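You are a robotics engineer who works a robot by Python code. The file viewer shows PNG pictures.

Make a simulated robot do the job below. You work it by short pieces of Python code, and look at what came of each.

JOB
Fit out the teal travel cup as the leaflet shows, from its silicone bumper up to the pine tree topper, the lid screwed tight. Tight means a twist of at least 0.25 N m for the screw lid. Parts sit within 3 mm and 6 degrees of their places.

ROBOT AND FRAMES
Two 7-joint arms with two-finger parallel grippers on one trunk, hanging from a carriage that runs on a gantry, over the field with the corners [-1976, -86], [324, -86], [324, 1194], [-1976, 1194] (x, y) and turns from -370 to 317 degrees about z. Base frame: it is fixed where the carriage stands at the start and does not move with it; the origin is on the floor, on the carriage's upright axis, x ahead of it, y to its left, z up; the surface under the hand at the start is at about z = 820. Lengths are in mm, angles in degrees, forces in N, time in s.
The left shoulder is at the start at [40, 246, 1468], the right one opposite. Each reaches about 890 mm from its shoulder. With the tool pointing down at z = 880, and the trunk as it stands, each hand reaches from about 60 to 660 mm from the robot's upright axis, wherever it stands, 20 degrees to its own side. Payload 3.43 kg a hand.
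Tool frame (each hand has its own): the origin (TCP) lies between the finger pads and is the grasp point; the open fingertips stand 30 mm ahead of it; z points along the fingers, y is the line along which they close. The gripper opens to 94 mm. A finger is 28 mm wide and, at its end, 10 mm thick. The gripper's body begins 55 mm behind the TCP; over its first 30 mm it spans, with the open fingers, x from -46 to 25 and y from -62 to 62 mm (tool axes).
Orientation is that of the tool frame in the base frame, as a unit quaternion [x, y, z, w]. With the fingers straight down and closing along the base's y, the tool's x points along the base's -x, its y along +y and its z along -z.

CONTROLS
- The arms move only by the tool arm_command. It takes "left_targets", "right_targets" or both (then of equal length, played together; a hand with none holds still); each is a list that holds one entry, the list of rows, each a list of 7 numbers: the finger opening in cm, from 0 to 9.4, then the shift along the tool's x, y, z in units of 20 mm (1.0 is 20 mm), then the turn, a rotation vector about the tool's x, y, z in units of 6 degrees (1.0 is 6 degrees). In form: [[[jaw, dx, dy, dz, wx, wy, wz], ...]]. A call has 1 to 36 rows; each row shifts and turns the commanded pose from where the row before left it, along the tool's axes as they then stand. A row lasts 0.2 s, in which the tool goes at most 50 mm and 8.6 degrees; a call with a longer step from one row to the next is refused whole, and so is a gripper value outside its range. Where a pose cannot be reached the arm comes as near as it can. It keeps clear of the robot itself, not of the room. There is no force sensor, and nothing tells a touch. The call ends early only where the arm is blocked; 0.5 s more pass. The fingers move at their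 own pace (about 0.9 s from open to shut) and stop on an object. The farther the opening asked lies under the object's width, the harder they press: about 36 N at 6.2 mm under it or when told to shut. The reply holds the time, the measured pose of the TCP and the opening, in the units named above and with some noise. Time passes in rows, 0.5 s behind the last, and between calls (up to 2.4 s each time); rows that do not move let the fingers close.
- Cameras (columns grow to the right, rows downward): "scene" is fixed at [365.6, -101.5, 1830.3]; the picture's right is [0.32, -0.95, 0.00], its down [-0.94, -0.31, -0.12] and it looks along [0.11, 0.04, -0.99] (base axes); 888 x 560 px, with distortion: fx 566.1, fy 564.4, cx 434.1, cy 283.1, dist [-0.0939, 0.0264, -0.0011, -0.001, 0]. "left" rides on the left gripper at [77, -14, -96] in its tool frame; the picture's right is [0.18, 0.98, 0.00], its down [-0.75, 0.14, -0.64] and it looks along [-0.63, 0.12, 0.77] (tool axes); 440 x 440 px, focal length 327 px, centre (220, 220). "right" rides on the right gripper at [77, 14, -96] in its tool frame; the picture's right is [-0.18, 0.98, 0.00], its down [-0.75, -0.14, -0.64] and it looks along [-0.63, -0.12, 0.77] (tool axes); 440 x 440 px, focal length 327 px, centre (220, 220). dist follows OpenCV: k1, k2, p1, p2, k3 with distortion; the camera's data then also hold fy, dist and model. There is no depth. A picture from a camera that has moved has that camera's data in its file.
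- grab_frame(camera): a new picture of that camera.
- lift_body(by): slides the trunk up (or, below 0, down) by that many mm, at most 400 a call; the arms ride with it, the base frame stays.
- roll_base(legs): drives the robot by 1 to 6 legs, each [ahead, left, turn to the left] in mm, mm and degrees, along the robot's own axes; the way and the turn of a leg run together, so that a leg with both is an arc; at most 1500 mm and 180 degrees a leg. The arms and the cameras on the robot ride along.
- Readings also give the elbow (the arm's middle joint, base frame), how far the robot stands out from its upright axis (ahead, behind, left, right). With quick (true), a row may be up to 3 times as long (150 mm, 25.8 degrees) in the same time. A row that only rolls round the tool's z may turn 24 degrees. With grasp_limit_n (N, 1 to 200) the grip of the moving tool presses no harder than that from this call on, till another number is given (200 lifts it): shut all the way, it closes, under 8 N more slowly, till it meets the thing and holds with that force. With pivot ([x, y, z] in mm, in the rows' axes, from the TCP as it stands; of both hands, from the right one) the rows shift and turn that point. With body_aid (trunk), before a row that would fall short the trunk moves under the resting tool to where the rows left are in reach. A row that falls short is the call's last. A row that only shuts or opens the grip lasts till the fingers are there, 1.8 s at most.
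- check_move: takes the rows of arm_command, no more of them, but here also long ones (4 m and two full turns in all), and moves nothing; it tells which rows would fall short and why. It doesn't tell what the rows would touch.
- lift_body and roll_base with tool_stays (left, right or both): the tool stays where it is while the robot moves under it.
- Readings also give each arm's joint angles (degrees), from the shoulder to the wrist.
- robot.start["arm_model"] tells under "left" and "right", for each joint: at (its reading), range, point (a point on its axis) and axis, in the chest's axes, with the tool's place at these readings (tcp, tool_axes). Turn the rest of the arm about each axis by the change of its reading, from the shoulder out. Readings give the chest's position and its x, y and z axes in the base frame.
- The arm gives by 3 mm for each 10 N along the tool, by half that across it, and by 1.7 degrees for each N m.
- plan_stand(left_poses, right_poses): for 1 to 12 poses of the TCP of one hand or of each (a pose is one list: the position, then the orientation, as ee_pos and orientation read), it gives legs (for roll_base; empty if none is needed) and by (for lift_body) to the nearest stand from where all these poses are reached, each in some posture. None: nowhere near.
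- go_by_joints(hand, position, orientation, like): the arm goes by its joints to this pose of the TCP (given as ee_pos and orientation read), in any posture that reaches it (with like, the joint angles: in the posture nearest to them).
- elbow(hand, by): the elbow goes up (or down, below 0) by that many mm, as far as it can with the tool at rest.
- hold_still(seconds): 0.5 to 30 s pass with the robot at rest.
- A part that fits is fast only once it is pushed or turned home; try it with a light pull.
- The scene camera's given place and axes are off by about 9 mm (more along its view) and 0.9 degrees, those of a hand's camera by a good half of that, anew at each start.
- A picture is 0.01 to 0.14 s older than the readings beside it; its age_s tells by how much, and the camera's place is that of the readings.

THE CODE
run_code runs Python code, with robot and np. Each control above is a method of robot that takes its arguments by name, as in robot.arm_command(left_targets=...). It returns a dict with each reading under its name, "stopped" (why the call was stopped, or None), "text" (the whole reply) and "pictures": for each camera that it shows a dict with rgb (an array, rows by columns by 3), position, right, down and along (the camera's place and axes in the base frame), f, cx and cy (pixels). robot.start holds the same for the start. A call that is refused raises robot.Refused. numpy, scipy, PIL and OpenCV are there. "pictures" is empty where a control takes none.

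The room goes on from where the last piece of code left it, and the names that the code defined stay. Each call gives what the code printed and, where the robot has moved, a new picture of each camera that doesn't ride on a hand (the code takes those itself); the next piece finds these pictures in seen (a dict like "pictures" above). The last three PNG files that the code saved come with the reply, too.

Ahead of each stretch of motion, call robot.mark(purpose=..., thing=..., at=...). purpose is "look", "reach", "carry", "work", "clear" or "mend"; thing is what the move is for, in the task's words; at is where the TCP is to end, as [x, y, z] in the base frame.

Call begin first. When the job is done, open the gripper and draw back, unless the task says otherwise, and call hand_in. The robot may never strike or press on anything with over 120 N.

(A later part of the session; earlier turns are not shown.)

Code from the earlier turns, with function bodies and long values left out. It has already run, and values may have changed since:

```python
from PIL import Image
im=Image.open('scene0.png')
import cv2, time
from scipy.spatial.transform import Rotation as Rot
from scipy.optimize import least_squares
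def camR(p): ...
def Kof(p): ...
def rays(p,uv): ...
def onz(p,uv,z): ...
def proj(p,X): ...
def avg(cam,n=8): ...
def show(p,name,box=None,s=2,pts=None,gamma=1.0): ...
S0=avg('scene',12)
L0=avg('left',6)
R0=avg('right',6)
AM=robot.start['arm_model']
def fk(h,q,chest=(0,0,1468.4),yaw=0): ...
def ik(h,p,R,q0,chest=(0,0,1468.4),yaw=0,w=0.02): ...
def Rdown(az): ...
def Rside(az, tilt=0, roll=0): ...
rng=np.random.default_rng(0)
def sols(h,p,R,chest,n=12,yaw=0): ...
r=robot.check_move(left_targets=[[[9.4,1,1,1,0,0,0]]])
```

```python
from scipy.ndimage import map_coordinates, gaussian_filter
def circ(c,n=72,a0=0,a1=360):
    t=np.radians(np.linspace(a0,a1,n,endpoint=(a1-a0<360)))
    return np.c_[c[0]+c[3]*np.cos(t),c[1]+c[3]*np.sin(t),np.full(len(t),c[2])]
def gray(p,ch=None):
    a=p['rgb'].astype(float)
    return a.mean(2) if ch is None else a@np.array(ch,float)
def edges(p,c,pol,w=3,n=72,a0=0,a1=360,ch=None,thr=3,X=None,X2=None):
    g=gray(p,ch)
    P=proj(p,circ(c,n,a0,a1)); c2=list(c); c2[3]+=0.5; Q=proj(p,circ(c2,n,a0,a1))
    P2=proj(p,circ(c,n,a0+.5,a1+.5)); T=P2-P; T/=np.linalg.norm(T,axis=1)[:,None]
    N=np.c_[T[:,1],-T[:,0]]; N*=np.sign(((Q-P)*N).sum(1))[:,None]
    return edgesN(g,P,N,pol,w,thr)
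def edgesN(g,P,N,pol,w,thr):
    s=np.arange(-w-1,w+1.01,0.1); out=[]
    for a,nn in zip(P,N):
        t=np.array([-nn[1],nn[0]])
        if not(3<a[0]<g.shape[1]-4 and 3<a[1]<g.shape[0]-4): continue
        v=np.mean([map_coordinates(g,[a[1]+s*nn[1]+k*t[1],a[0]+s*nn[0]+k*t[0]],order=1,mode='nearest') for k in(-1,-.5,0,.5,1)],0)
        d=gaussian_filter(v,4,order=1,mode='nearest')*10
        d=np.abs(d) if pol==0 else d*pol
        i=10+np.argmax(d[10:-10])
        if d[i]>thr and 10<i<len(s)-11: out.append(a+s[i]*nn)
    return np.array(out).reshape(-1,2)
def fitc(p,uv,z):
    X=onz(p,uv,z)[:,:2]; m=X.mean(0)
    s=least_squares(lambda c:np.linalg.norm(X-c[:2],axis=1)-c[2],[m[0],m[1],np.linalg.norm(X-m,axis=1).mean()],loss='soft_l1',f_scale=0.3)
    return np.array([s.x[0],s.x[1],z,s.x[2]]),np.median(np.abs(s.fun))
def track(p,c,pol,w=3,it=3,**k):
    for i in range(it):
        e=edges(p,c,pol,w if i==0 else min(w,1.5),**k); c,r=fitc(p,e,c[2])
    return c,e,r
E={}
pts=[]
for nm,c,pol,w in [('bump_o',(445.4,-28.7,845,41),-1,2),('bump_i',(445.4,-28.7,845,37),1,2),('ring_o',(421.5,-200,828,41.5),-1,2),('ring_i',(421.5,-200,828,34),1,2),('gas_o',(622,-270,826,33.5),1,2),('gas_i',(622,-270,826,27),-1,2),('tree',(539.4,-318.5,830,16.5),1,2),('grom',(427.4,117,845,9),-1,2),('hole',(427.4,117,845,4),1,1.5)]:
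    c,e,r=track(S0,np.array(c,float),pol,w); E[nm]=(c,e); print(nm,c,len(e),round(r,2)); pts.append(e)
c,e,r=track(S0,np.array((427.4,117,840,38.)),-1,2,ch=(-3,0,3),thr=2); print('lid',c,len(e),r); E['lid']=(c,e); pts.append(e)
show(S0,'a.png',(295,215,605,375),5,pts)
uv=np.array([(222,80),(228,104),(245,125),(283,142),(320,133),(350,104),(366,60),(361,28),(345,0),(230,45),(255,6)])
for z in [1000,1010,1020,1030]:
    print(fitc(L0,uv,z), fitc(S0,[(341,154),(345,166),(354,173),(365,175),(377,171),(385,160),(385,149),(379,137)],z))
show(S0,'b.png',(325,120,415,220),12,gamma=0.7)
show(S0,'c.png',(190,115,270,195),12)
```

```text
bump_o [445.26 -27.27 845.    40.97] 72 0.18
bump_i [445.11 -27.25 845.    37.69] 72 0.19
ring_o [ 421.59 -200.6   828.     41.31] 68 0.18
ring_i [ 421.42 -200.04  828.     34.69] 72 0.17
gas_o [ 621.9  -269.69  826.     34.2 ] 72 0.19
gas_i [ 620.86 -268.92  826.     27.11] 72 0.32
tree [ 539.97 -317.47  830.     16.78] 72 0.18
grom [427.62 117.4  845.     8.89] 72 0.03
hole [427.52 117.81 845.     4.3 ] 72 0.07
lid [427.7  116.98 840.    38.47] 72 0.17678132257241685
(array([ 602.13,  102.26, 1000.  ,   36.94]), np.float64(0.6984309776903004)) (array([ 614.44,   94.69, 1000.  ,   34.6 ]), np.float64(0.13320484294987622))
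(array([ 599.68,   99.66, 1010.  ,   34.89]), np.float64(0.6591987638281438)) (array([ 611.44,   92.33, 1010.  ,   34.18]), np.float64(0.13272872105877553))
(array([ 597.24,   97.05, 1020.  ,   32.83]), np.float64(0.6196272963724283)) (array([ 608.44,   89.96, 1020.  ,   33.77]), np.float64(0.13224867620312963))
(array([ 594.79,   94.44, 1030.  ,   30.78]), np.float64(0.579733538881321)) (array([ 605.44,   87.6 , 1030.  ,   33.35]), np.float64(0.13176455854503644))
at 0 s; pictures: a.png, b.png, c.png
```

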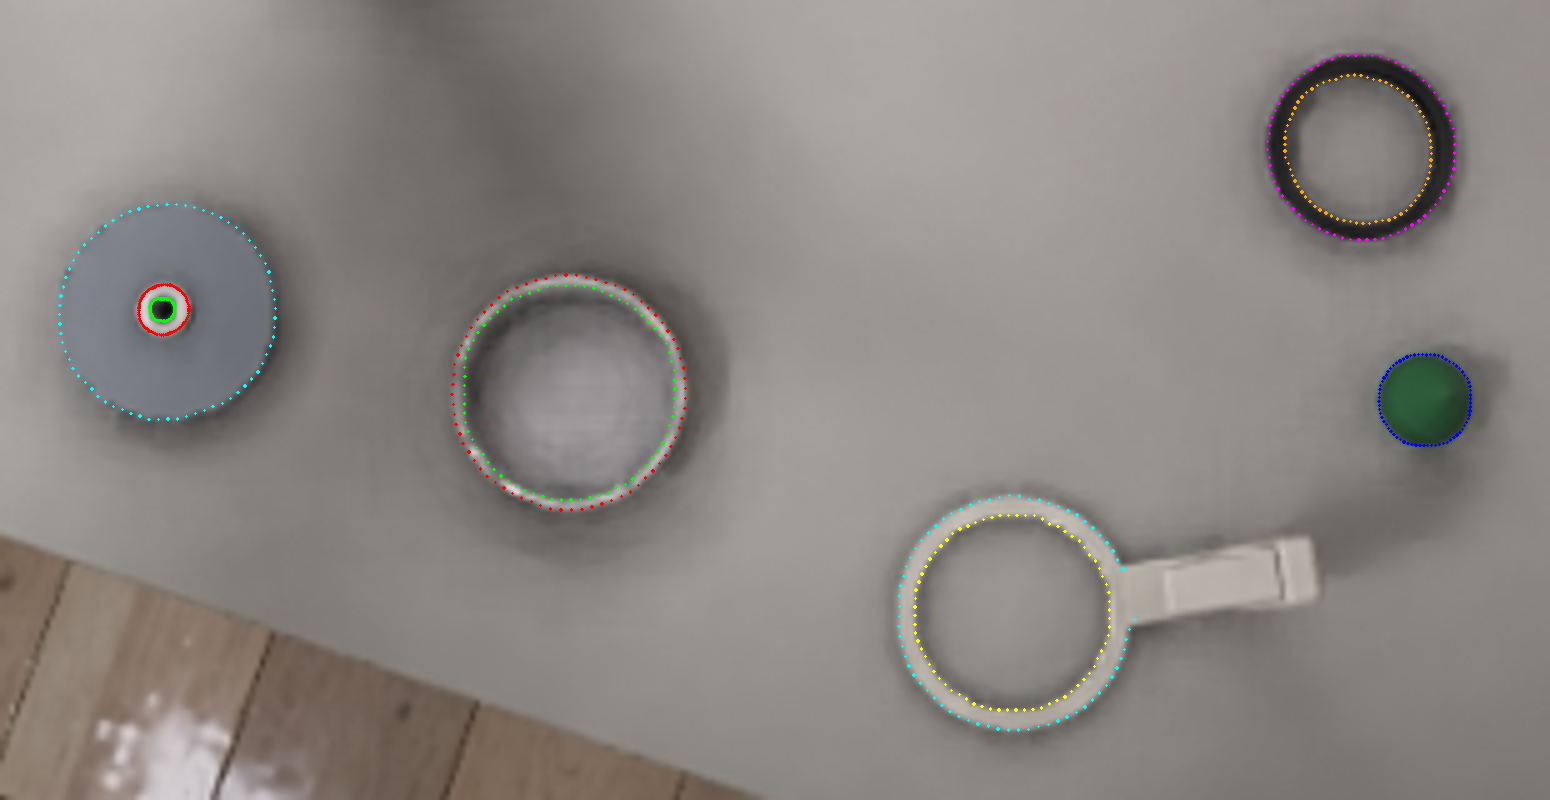

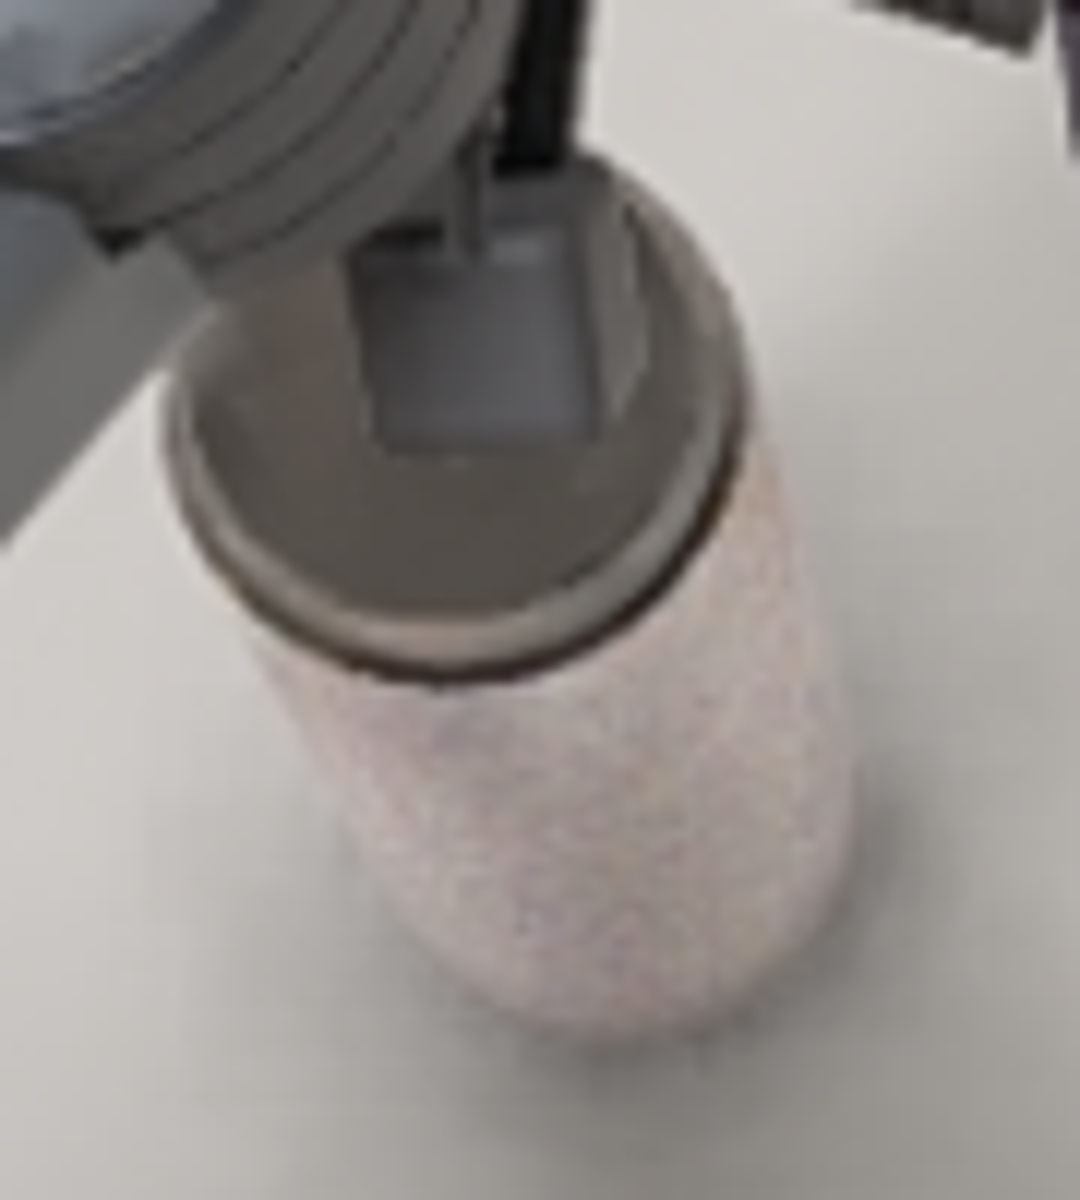

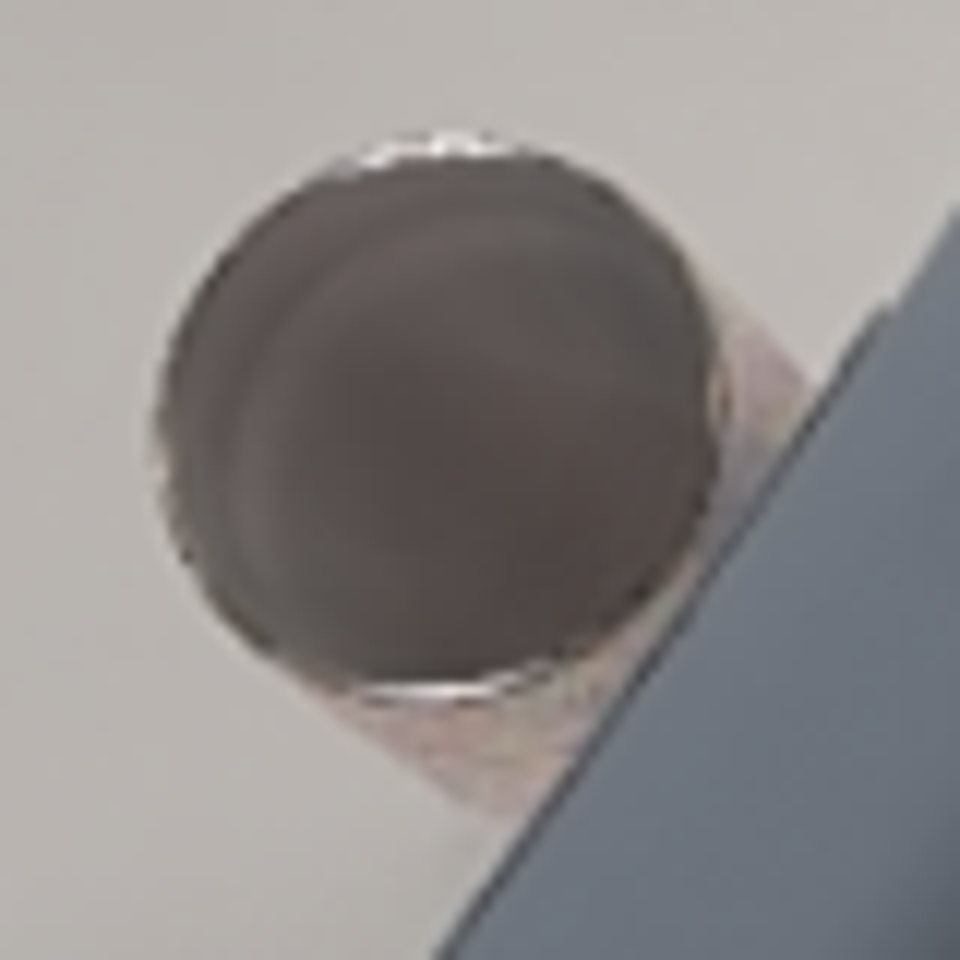

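```python
def pose_of(r,h):
    return np.array(r[h+'_ee_pos'],float), Rot.from_quat(r[h+'_orientation']).as_matrix()
r=robot.grab_frame(camera='left'); print(r.keys()); print(r['pictures']['left'].keys())
for i in range(6):
    p=robot.grab_frame(camera='left')['pictures']['left']; print(p['position'],p['along'].round(4).tolist(), p['right'].round(4).tolist())
L0=avg('left',16); R0=avg('right',16)
show(L0,'a.png',(20,120,130,290),8,gamma=0.55)
show(L0,'b.png',(290,160,400,330),8,gamma=0.55)
show(R0,'c.png',(0,100,440,400),4,gamma=0.55)
```

```text
dict_keys(['stopped', 'text', 'taken', 'pictures'])
dict_keys(['position', 'right', 'down', 'along', 'f', 'cx', 'cy', 'age_s', 'rgb'])
[ 558.3   55.4 1179.3] [0.6308, 0.1183, -0.7669] [-0.1854, 0.9827, -0.0009]
[ 558.3   55.4 1179.3] [0.6308, 0.1183, -0.7669] [-0.1854, 0.9827, -0.0009]
[ 558.3   55.4 1179.3] [0.6308, 0.1183, -0.7669] [-0.1854, 0.9827, -0.0009]
[ 558.3   55.4 1179.3] [0.6308, 0.1183, -0.7669] [-0.1854, 0.9827, -0.0009]
[ 558.3   55.4 1179.3] [0.6308, 0.1183, -0.7669] [-0.1854, 0.9827, -0.0009]
[ 558.3   55.4 1179.3] [0.6308, 0.1183, -0.7669] [-0.1854, 0.9827, -0.0009]
at 0 s; pictures: a.png, b.png, c.png
```

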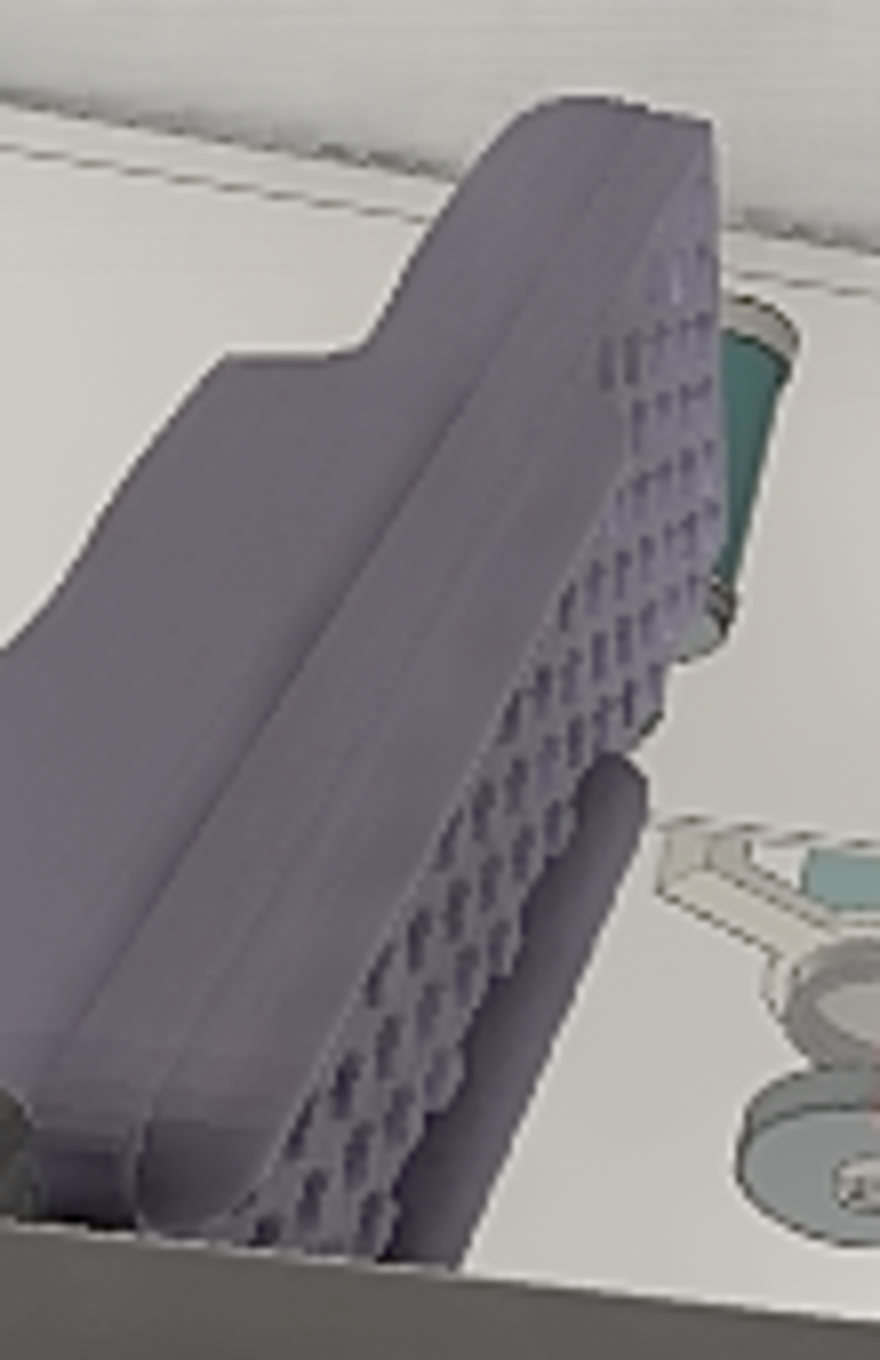

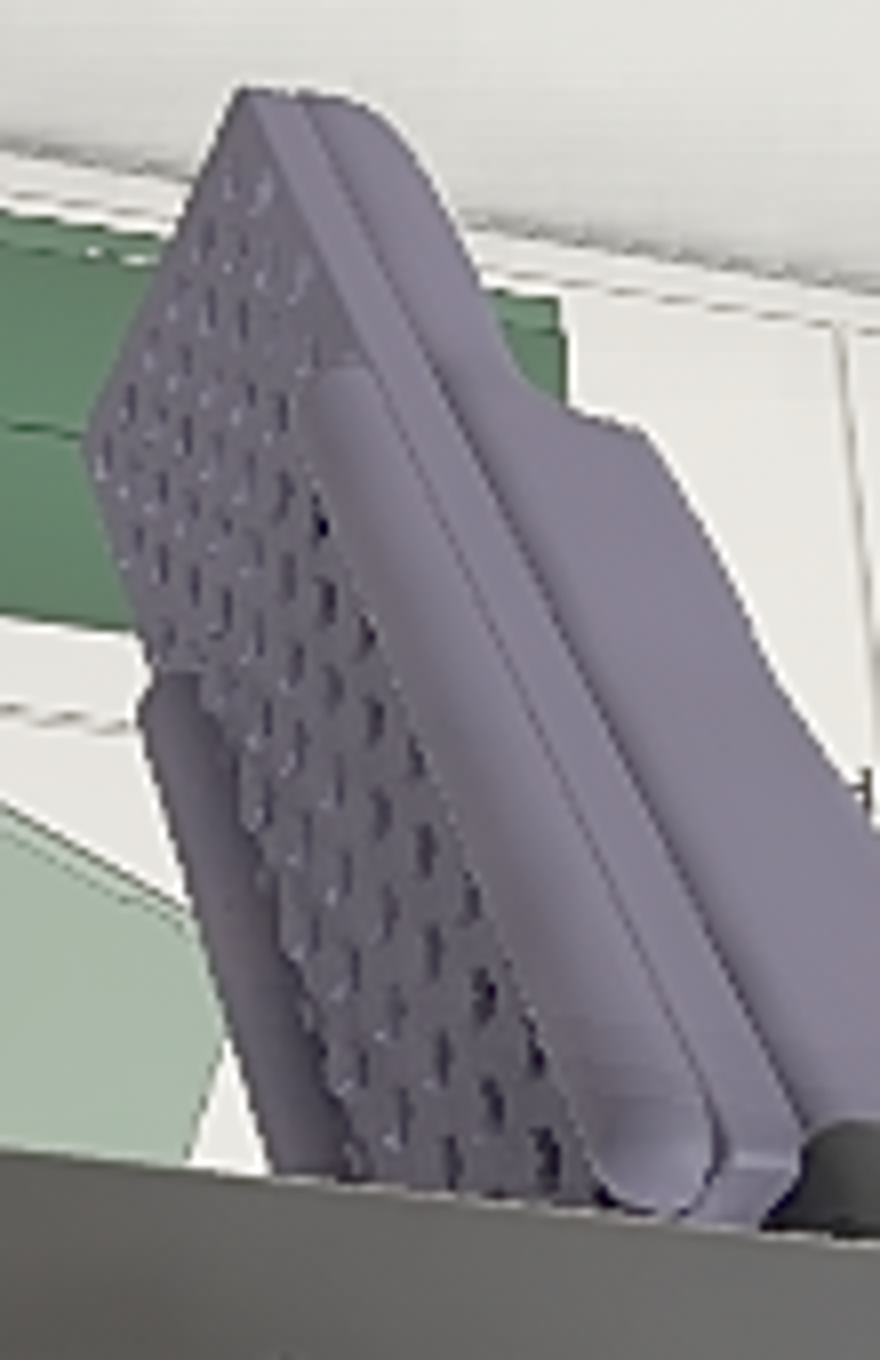

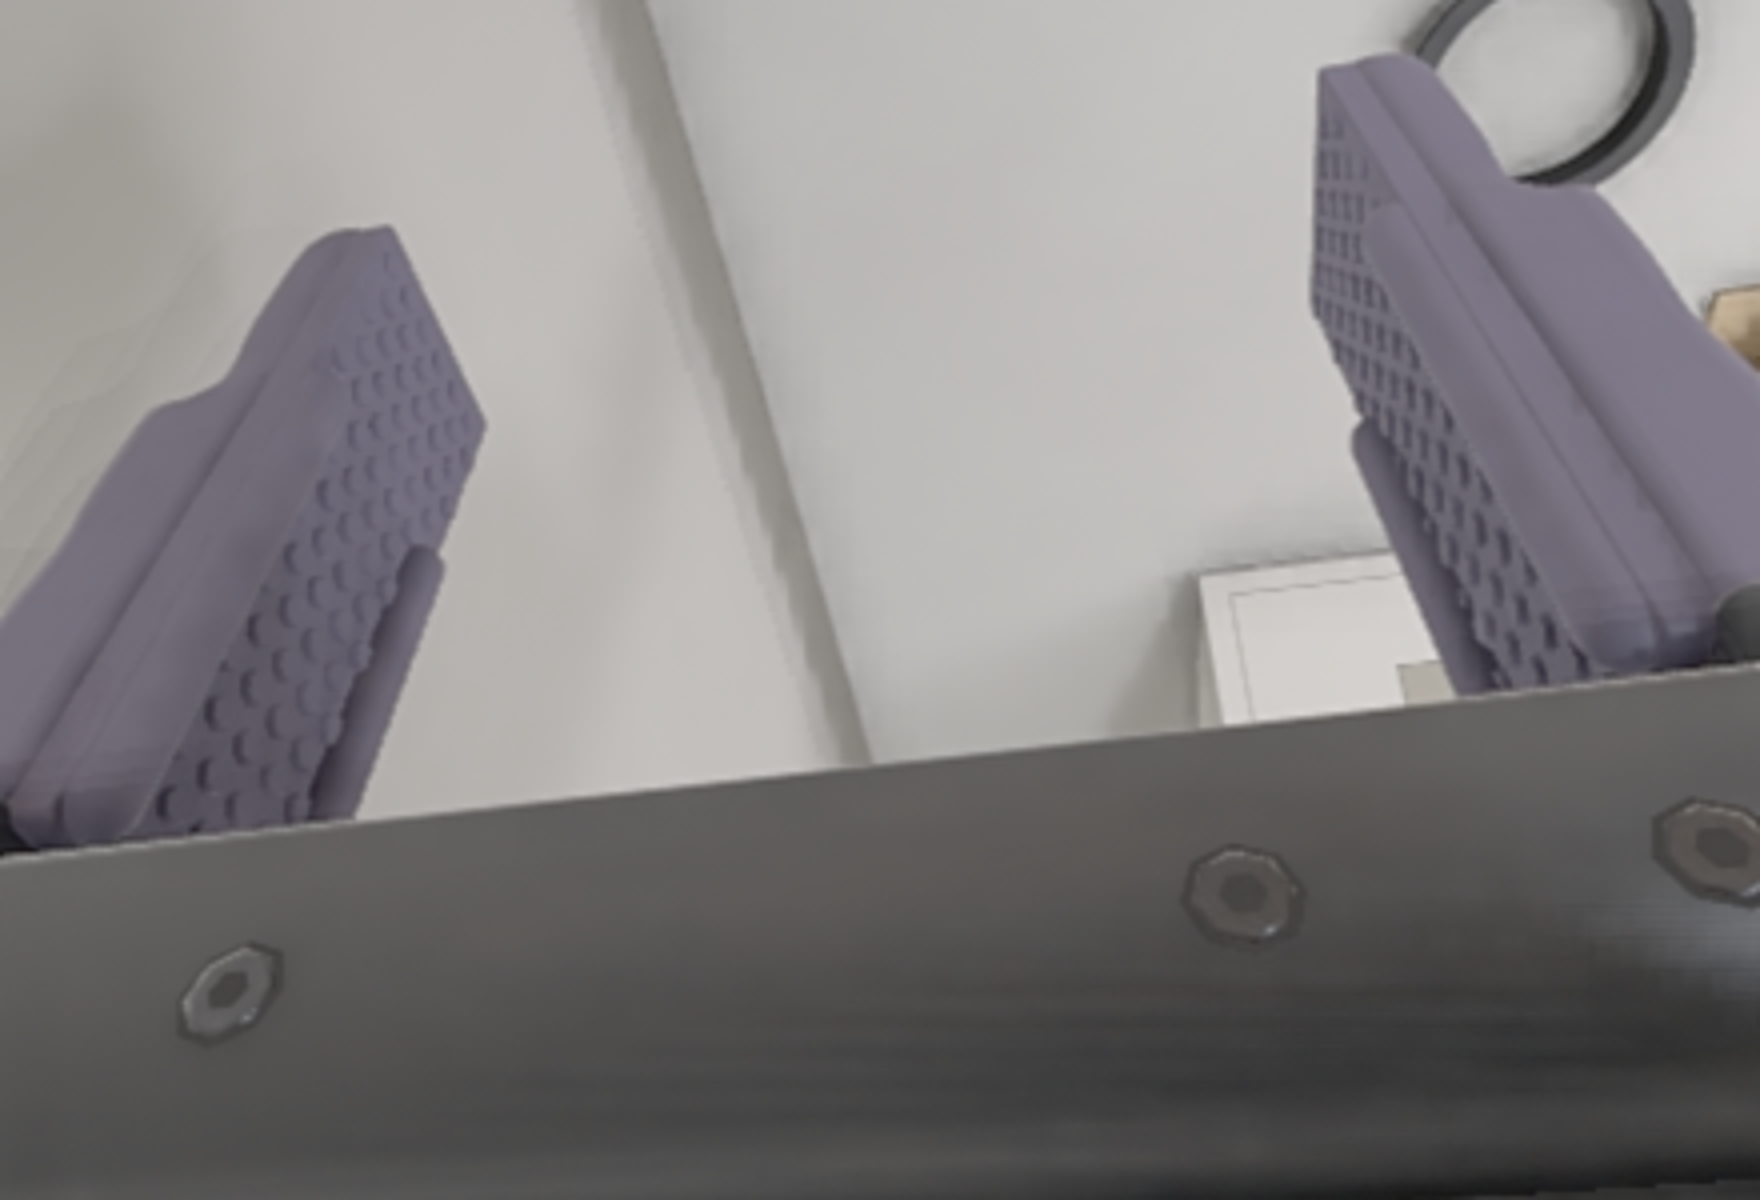

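```python
# nominal mounts (tool frame)
Rd=np.diag([-1.,1,-1])
def nomR(sg):
    al=np.array([-0.6309,0.11845*sg,0.76675]); al/=np.linalg.norm(al)
    ri=np.array([0.18525*sg,0.9827,0]); ri-=al*(ri@al); ri/=np.linalg.norm(ri)
    return np.c_[ri,np.cross(al,ri),al]
NOM={'left':(np.array([76.6,-14.2,-95.9]),nomR(1)),'right':(np.array([76.6,14.2,-95.9]),nomR(-1))}
def toolpose(p,h):
    t,R=NOM[h]; Rt=camR(p)@R.T; return np.array(p['position'])-Rt@t,Rt
print(toolpose(L0,'left'),toolpose(R0,'right'))
CAL={'scene':np.zeros(6),'left':np.zeros(6),'right':np.zeros(6)}
def corr(p,cam,d=None,dp=None):
    d=CAL[cam] if d is None else d
    R=camR(p); o=np.array(p['position'],float)+R@d[:3]; R=R@Rot.from_rotvec(np.radians(d[3:])).as_matrix()
    if dp is not None:
        o=o+dp[:3]; R=Rot.from_rotvec(np.radians(dp[3:])).as_matrix()@R
    q=dict(p); q.update(position=o,right=R[:,0],down=R[:,1],along=R[:,2]); return q
def toolcam(h,d=None):
    t,R=NOM[h]; return corr(dict(position=t,right=R[:,0],down=R[:,1],along=R[:,2],f=327.1,cx=220.,cy=220.),h,d)
def darkc(p,uv,r=5):
    g=gray(p); u,v=int(round(uv[0])),int(round(uv[1])); w=g[v-r:v+r+1,u-r:u+r+1]; return w
F={'left':dict(g=93.9,tn=[(108.5,134.75),(319.5,170.6)],tf=[(110.4,187.0),(299.9,214.9)],st=[(47.5,163.9),(369.75,213.25)]),
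   'right':dict(g=93.9,tn=[(96.5,156),(329.25,117)],tf=[(121.25,205.75),(327.5,176.5)],st=[(39.5,201.25),(397.5,146.5)])}
show(L0,'a.png',(0,285,440,375),4,gamma=0.45)
for h in F:
    for k in ['tn','tf','st']:
        tc=toolcam(h); d=rays(tc,F[h][k]); o=tc['position']
        yy=np.array([-47,47.]) if k!='st' else np.array([-64,64.])
        print(h,k,(o+d*((yy-o[1])/d[:,1])[:,None]).round(1).tolist())
c,e,r=track(L0,np.array((598.5,98.5,1015,31.8)),0,2,n=120); print(c,r)
c2,e2,r=track(L0,np.array((598.5,98.5,1015,33.9)),1,2,n=60,a0=-20,a1=130); print(c2,r)
show(L0,'b.png',(190,0,400,160),6,[e,e2],gamma=0.6)
show(R0,'c.png',(290,0,440,200),7,gamma=0.7)
```

```text
(array([ 634.88,   69.58, 1083.38]), array([[-1., -0., -0.],
       [-0.,  1., -0.],
       [ 0., -0., -1.]])) (array([ 513.12, -413.32, 1039.02]), array([[-1.,  0.,  0.],
       [ 0.,  1., -0.],
       [-0., -0., -1.]]))
left tn [[12.2, -47.0, 24.9], [5.4, 47.0, 37.6]]
left tf [[-13.3, -47.0, 25.2], [-22.0, 47.0, 37.5]]
left st [[6.2, -64.0, 7.0], [3.2, 64.0, 12.0]]
right tn [[21.8, -47.0, 22.4], [17.9, 47.0, 29.0]]
right tf [[-4.5, -47.0, 23.0], [-10.2, 47.0, 29.2]]
right st [[18.4, -64.0, 0.4], [14.0, 64.0, 5.6]]
[ 599.13   97.82 1015.     32.07] 0.05269994258696897
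[ 598.87   97.46 1015.     34.45] 0.0468201539952986
at 0 s; pictures: a.png, b.png, c.png
```

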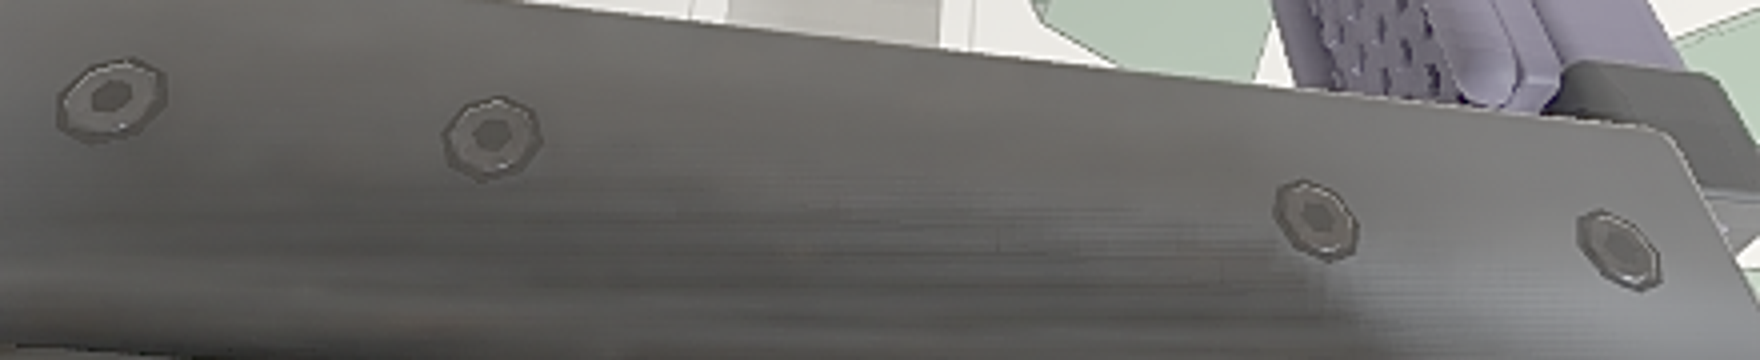

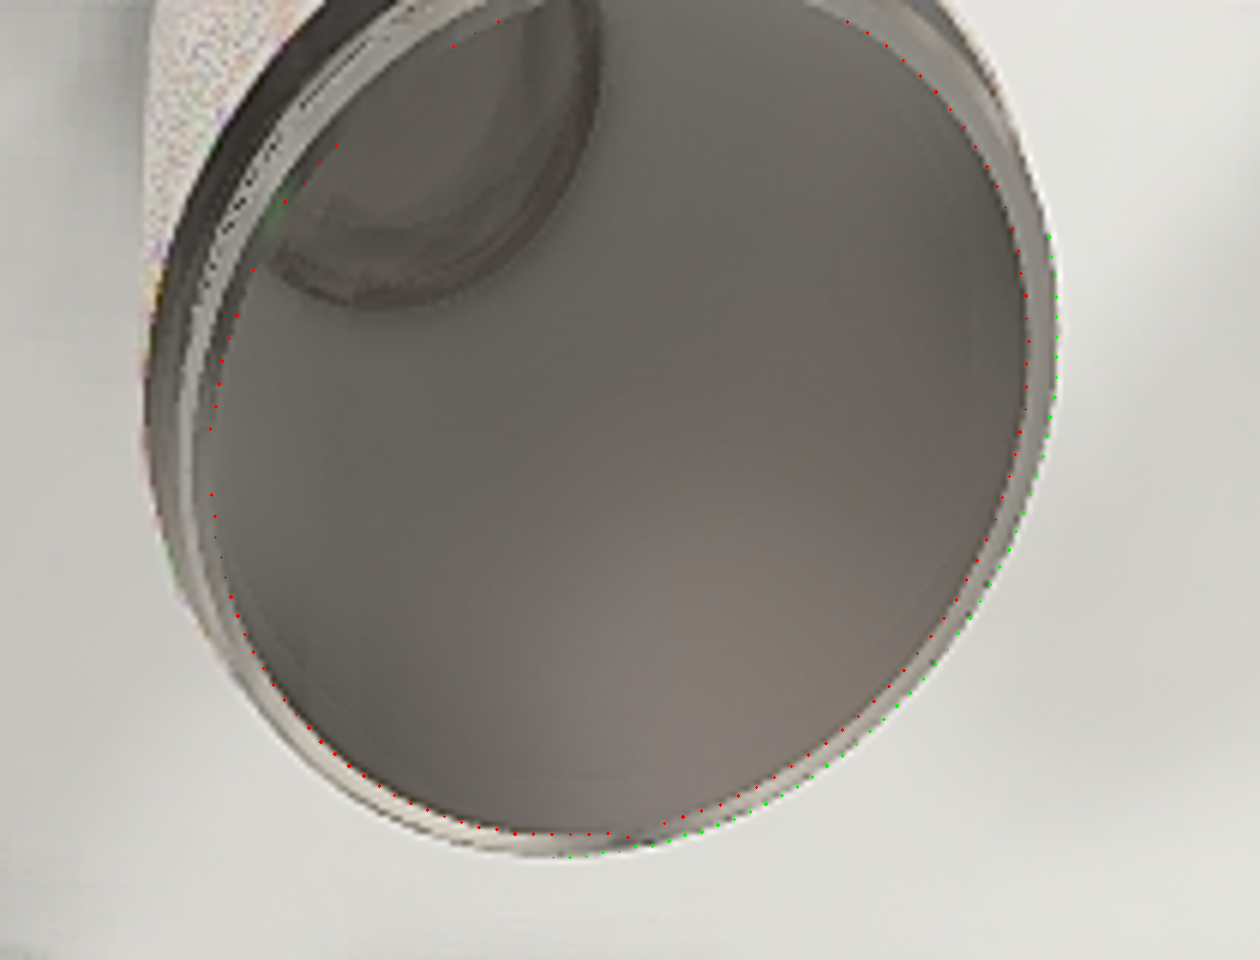

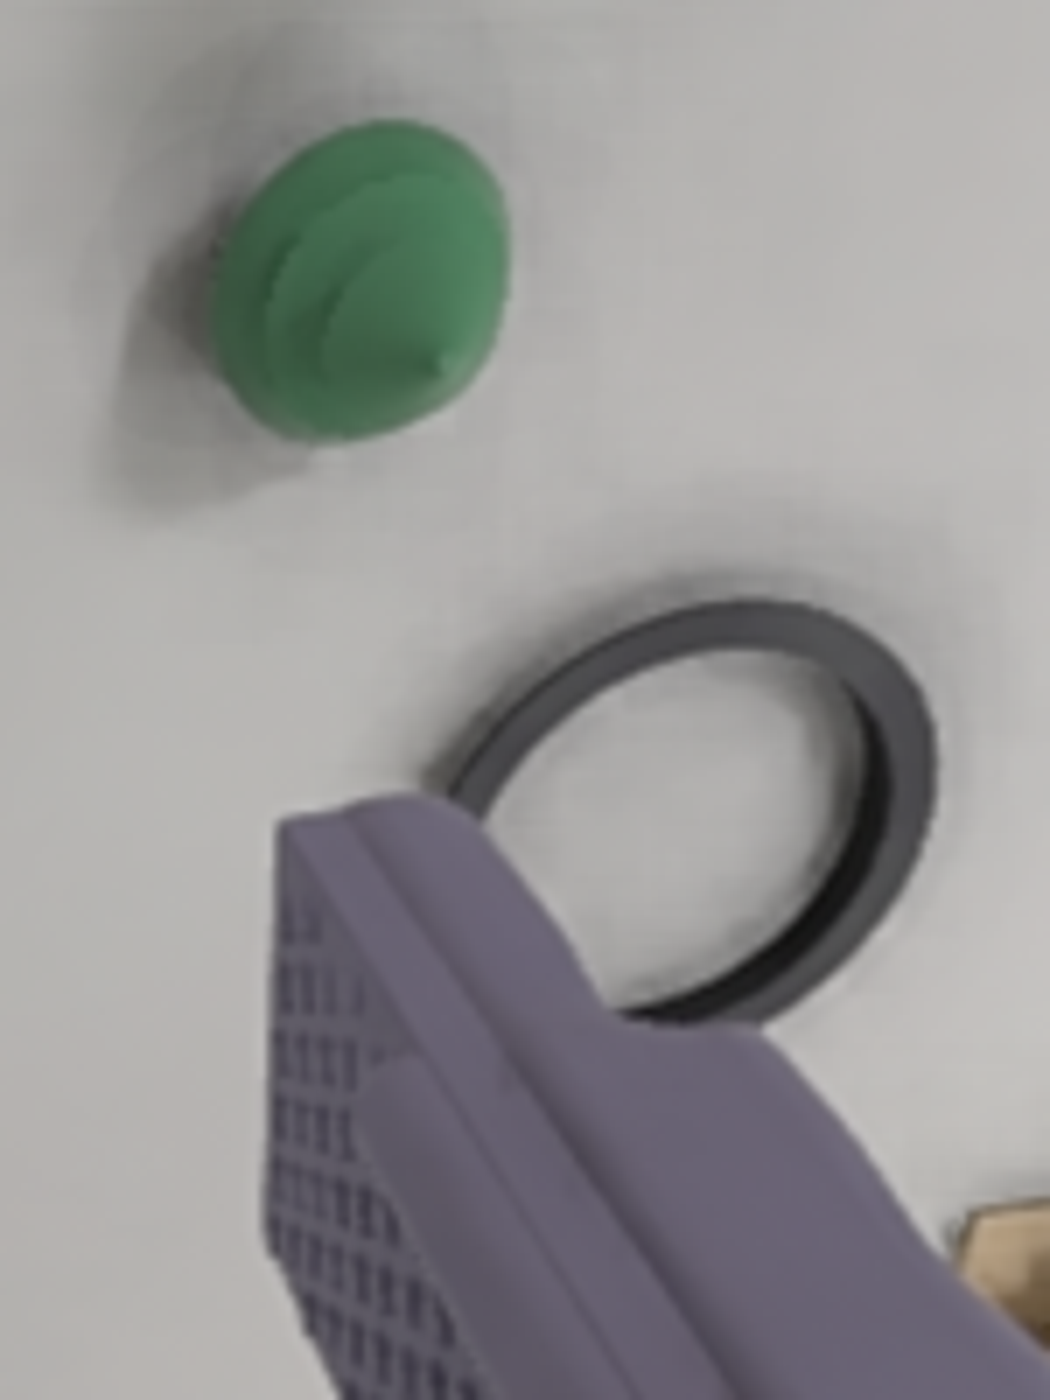

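```python
PAR={};PRI={};OBS={};PIC={}
def par(n,v,mu=None,sd=None):
    PAR[n]=np.atleast_1d(np.array(v,float)).copy()
    if sd is not None: PRI[n]=(PAR[n].copy() if mu is None else np.array(mu,float),np.array(sd,float)*np.ones(len(PAR[n])))
par('scene',np.zeros(6),sd=[6,6,9,.7,.7,.7]); par('left',np.zeros(6),sd=[4,4,5,.45,.45,.45]); par('right',np.zeros(6),sd=[4,4,5,.45,.45,.45])
par('table',[820.],sd=2)
def addpic(n,p,cam):
    PIC[n]=(p,cam)
    if cam!='scene': par('dp_'+n,np.zeros(6),sd=[.35,.35,.35,.05,.05,.05])
def C(n,P=None):
    P=PAR if P is None else P
    p,cam=PIC[n]; return corr(p,cam,P[cam],P.get('dp_'+n))
def cres(q,uv,c):
    X=onz(q,uv,c[2]); v=X[:,:2]-np.array(c[:2]); v/=np.linalg.norm(v,axis=1)[:,None]
    Y=np.c_[np.array(c[:2])+v*c[3],np.full(len(v),c[2])]
    a=proj(q,Y); b=proj(q,Y+np.c_[-v[:,1],v[:,0],0*v[:,0]]*0.1); t=b-a; t/=np.linalg.norm(t,axis=1)[:,None]
    d=uv-a; return d[:,0]*t[:,1]-d[:,1]*t[:,0]
def obsC(name,pic,uv,cf,sd=0.3,neff=10):
    uv=np.array(uv,float); k=sd*np.sqrt(max(1,len(uv)/neff))
    OBS[name]=lambda P: cres(C(pic,P),uv,cf(P))/k
def obsP(name,pic,uv,xf,sd=0.4):
    uv=np.array(uv,float).reshape(-1,2)
    OBS[name]=lambda P:((proj(C(pic,P),xf(P))-uv)/sd).ravel()
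def obsT(name,h,uv,xf,sd=0.5):
    uv=np.array(uv,float).reshape(-1,2)
    OBS[name]=lambda P:((proj(toolcam(h,P[h]),xf(P))-uv)/sd).ravel()
def solve(pr=True,names=None):
    ks=list(PAR); sz=np.cumsum([0]+[len(PAR[k]) for k in ks])
    un=lambda x:{k:x[sz[i]:sz[i+1]] for i,k in enumerate(ks)}
    class Spy(dict):
        def __getitem__(s,k): s.used.add(k); return dict.__getitem__(s,k)
        def get(s,k,d=None):
            if k in s: s.used.add(k)
            return dict.get(s,k,d)
    fs=list(OBS.values())+[(lambda P,k=k:(P[k]-PRI[k][0])/PRI[k][1]) for k in PRI]
    deps=[]
    for f in fs:
        sp=Spy(PAR); sp.used=set(); f(sp); deps.append(sp.used)
    def fun(x):
        P=un(x); return np.concatenate([np.atleast_1d(f(P)) for f in fs])
    def jac(x):
        x=x.copy(); P=un(x); rows=[]
        for f,dp in zip(fs,deps):
            r0=np.atleast_1d(f(P)).copy(); J=np.zeros((len(r0),len(x)))
            for k in dp:
                i=ks.index(k)
                for j in range(sz[i],sz[i+1]):
                    x[j]+=1e-3; J[:,j]=(f(P)-r0)/1e-3; x[j]-=1e-3
            rows.append(J)
        return np.vstack(rows)
    s=least_squares(fun,np.concatenate([PAR[k] for k in ks]),jac,loss='soft_l1',f_scale=1.5,max_nfev=25,x_scale='jac',ftol=1e-5)
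    PAR.update({k:v.copy() for k,v in un(s.x).items()})
    global SD
    SD=un(np.sqrt(np.diag(np.linalg.pinv(s.jac.T@s.jac))))
    for c in CAL: CAL[c]=PAR[c]
    if pr:
        for k in (names or ks):
            if names or not k.startswith('dp_'): print(k,PAR[k],'+-',SD[k])
        print({k:round(float(np.sum(f(PAR)**2)),1) for k,f in OBS.items() if np.sum(f(PAR)**2)>3})
addpic('S0',S0,'scene');addpic('L0',L0,'left');addpic('R0',R0,'right')
par('tip',[13.5,0,30],sd=[1,.5,.5]); par('step',[12,17,5],sd=10); par('screw',[25,25,45,-58],sd=[3,10,10,5])
def pm(x,y,z): return np.array([[x,-y,z],[x,y,z]])
for h in F:
    g=F[h]['g']/2
    obsT(h+'tn',h,F[h]['tn'],lambda P,g=g:pm(P['tip'][0],g+P['tip'][1],P['tip'][2]))
    obsT(h+'tf',h,F[h]['tf'],lambda P,g=g:pm(-P['tip'][0],g+P['tip'][1],P['tip'][2]),0.7)
    obsT(h+'st',h,F[h]['st'],lambda P,g=g:pm(P['step'][0],g+P['step'][1],P['step'][2]),0.8)
def scr(P): 
    x,a,b,z=P['screw']; return np.array([[x,-b,z],[x,-a,z],[x,a,z],[x,b,z]])
obsT('lscr','left',np.array([(110,96),(491,135),(1317,218),(1619,249)])/4+(-.5,284.5),scr,0.4)
obsT('rscr','right',[(56.5,346.75),(310.25,322.5),(430.25,311.5)],lambda P:scr(P)[1:],0.4)
# cup
par('cup0',[605,95]); par('neck',[195,32,34.3],sd=[20,3,3])
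obsC('L0ci','L0',e[(e[:,0]>290)],lambda P:[*P['cup0'],P['table'][0]+P['neck'][0],P['neck'][1]])
obsC('L0co','L0',e2,lambda P:[*P['cup0'],P['table'][0]+P['neck'][0],P['neck'][2]],0.5)
c,es,r=track(S0,np.array((610,91,1015,31.8)),1,1.5,n=30,a0=110,a1=290); print(c,r)
obsC('S0ci','S0',es,lambda P:[*P['cup0'],P['table'][0]+P['neck'][0],P['neck'][1]],0.4)
# gasket, tree
par('gas0',[621,-269]); par('gas',[8,28,33.5],sd=[3,2,2]); par('tree0',[540,-317]); par('tree',[12,16.8,48],sd=[5,2,10])
def zo(u,v,box,s): return (box[0]+u/s-.5,box[1]+v/s-.5)
B=(290,0)
gi=[zo(*a,B,7) for a in [(490,815),(560,730),(650,670),(740,648),(820,668),(875,720),(890,790),(880,860),(840,935),(780,995)]]
go=[zo(*a,B,7) for a in [(700,605),(770,598),(860,630),(920,700),(936,780),(920,860),(870,940),(800,1005)]]
obsC('R0gi','R0',gi,lambda P:[*P['gas0'],P['table'][0]+P['gas'][0],P['gas'][1]],0.6)
obsC('R0go','R0',go[3:],lambda P:[*P['gas0'],P['table'][0]+P['gas'][0],P['gas'][2]],0.6)
gb=[zo(*a,B,7) for a in [(862,750),(858,820),(830,890),(770,955),(700,995)]]
obsC('R0gb','R0',gb,lambda P:[*P['gas0'],P['table'][0],P['gas'][1]],0.7)
eo=E['gas_o'][1]; ei=E['gas_i'][1]; dirn=np.array([.8,-.6])
so=(eo-eo.mean(0))@dirn; si=(ei-ei.mean(0))@dirn
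obsC('S0go1','S0',eo[so>6],lambda P:[*P['gas0'],P['table'][0]+P['gas'][0],P['gas'][2]],0.3,5)
obsC('S0go2','S0',eo[so<-6],lambda P:[*P['gas0'],P['table'][0],P['gas'][2]],0.4,5)
obsC('S0gi1','S0',ei[si>5],lambda P:[*P['gas0'],P['table'][0],P['gas'][1]],0.4,5)
obsC('S0gi2','S0',ei[si<-5],lambda P:[*P['gas0'],P['table'][0]+P['gas'][0],P['gas'][1]],0.3,5)
obsC('S0t','S0',E['tree'][1],lambda P:[*P['tree0'],P['table'][0]+P['tree'][0],P['tree'][1]],0.3)
obsC('R0t','R0',[zo(*a,B,7) for a in [(213,300),(240,215),(310,145),(390,120),(470,150),(509,240),(240,400),(320,445)]],lambda P:[*P['tree0'],P['table'][0]+P['tree'][0],P['tree'][1]],0.5)
obsP('R0tt','R0',zo(442,364,B,7),lambda P:[*P['tree0'],P['table'][0]+P['tree'][2]],0.7)
solve()
```

```text
[ 616.93   93.79 1015.     36.23] 0.47039666677171255
scene [-3.    4.7  -2.27 -0.21 -0.08 -0.8 ] +- [5.48 5.95 5.44 0.42 0.34 0.44]
left [ 1.42 -1.37 -0.85 -0.68  0.38 -0.01] +- [0.42 2.08 2.8  0.43 0.18 0.1 ]
right [ 3.09  1.15 11.83 -1.44 -0.12 -0.23] +- [0.49 2.01 2.45 0.43 0.19 0.11]
table [819.69] +- [1.85]
tip [12.55 -2.66 24.3 ] +- [0.42 1.46 3.75]
step [ 9.16 13.32  3.32] +- [1.02 2.12 3.39]
screw [ 21.39  20.89  37.99 -60.57] +- [1.12 0.78 1.4  2.13]
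cup0 [601.97  97.22] +- [4.54 2.68]
neck [195.69  32.7   34.74] +- [6.06 1.13 1.21]
gas0 [ 615.73 -266.51] +- [5.68 1.25]
gas [ 7.32 28.19 33.57] +- [0.83 0.24 0.27]
tree0 [ 533.61 -314.82] +- [5.59 1.13]
tree [12.34 16.77 44.04] +- [1.88 0.16 2.17]
{'lefttn': 17.6, 'righttn': 14.2, 'righttf': 15.9, 'rightst': 3.2, 'L0ci': 6.5, 'L0co': 5.7, 'S0ci': 151.9, 'R0gi': 13.1, 'R0gb': 4.3, 'S0gi1': 6.3, 'R0t': 3.8}
at 0 s; pictures: none, as the robot has not moved
```

```python
B=(325,120)
si=[zo(*a,B,12) for a in [(195,420),(215,490),(270,560),(340,600),(440,620),(540,605),(620,560),(690,480),(715,400)]]
obsC('S0ci','S0',si,lambda P:[*P['cup0'],P['table'][0]+P['neck'][0],P['neck'][1]],0.5)
par('tip',[13,0,30],sd=[1,1.5,1.5])
solve()
for k in OBS:
    if k[:4] in('left','righ','lscr','rscr'): print(k,OBS[k](PAR))
def ov(n,cs): return [proj(C(n),circ(c)) for c in cs]
tz=PAR['table'][0]
show(S0,'a.png',(325,120,415,220),10,ov('S0',[[*PAR['cup0'],tz+PAR['neck'][0],PAR['neck'][1]],[*PAR['cup0'],tz+PAR['neck'][0],PAR['neck'][2]],[*PAR['cup0'],tz,37],[*PAR['cup0'],tz+180,37]]),gamma=0.7)
show(L0,'b.png',(190,0,400,160),6,ov('L0',[[*PAR['cup0'],tz+PAR['neck'][0],PAR['neck'][1]],[*PAR['cup0'],tz+PAR['neck'][0],PAR['neck'][2]],[*PAR['cup0'],tz+5,32],[*PAR['cup0'],tz+180,37]]),gamma=0.7)
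```

```text
scene [-4.63  2.78 -7.28 -0.95 -0.37 -0.4 ] +- [5.76 5.49 3.69 0.34 0.34 0.19]
left [ 1.77 -2.02 -5.7  -0.04  0.43  0.08] +- [0.37 1.1  2.28 0.28 0.15 0.08]
right [ 2.66  0.98  7.4  -0.34 -0.   -0.44] +- [0.41 1.07 2.05 0.27 0.15 0.08]
table [819.2] +- [1.83]
tip [13.43  0.23 29.94] +- [0.25 0.79 1.37]
step [12.14 15.03  3.69] +- [0.8  1.26 1.69]
screw [ 23.7   21.44  39.07 -62.2 ] +- [0.86 0.51 0.9  1.57]
cup0 [595.1  101.56] +- [1.82 1.17]
neck [192.45  33.45  35.59] +- [4.3  0.7  0.75]
gas0 [ 601.39 -264.98] +- [1.68 0.96]
gas [ 8.1  28.22 33.54] +- [0.79 0.2  0.22]
tree0 [ 519.54 -313.22] +- [1.61 0.92]
tree [13.18 16.77 46.26] +- [1.59 0.14 2.02]
{'L0ci': 4.1, 'R0gi': 8.5, 'S0gi1': 4.3}
lefttn [ 0.32  0.1   1.13 -0.11]
lefttf [-0.38 -0.13  0.07  0.58]
leftst [-0.04 -0.44 -0.91  0.07]
righttn [ 1.07 -0.16  0.04  0.11]
righttf [-0.33  0.59 -0.4  -0.78]
rightst [-0.48  0.24  0.07  0.06]
lscr [-0.04  0.3   0.07 -0.07 -0.45  0.01  0.29 -0.27]
rscr [-0.14 -0.02  0.28  0.45 -0.2  -0.43]
at 0 s; pictures: a.png, b.png
```

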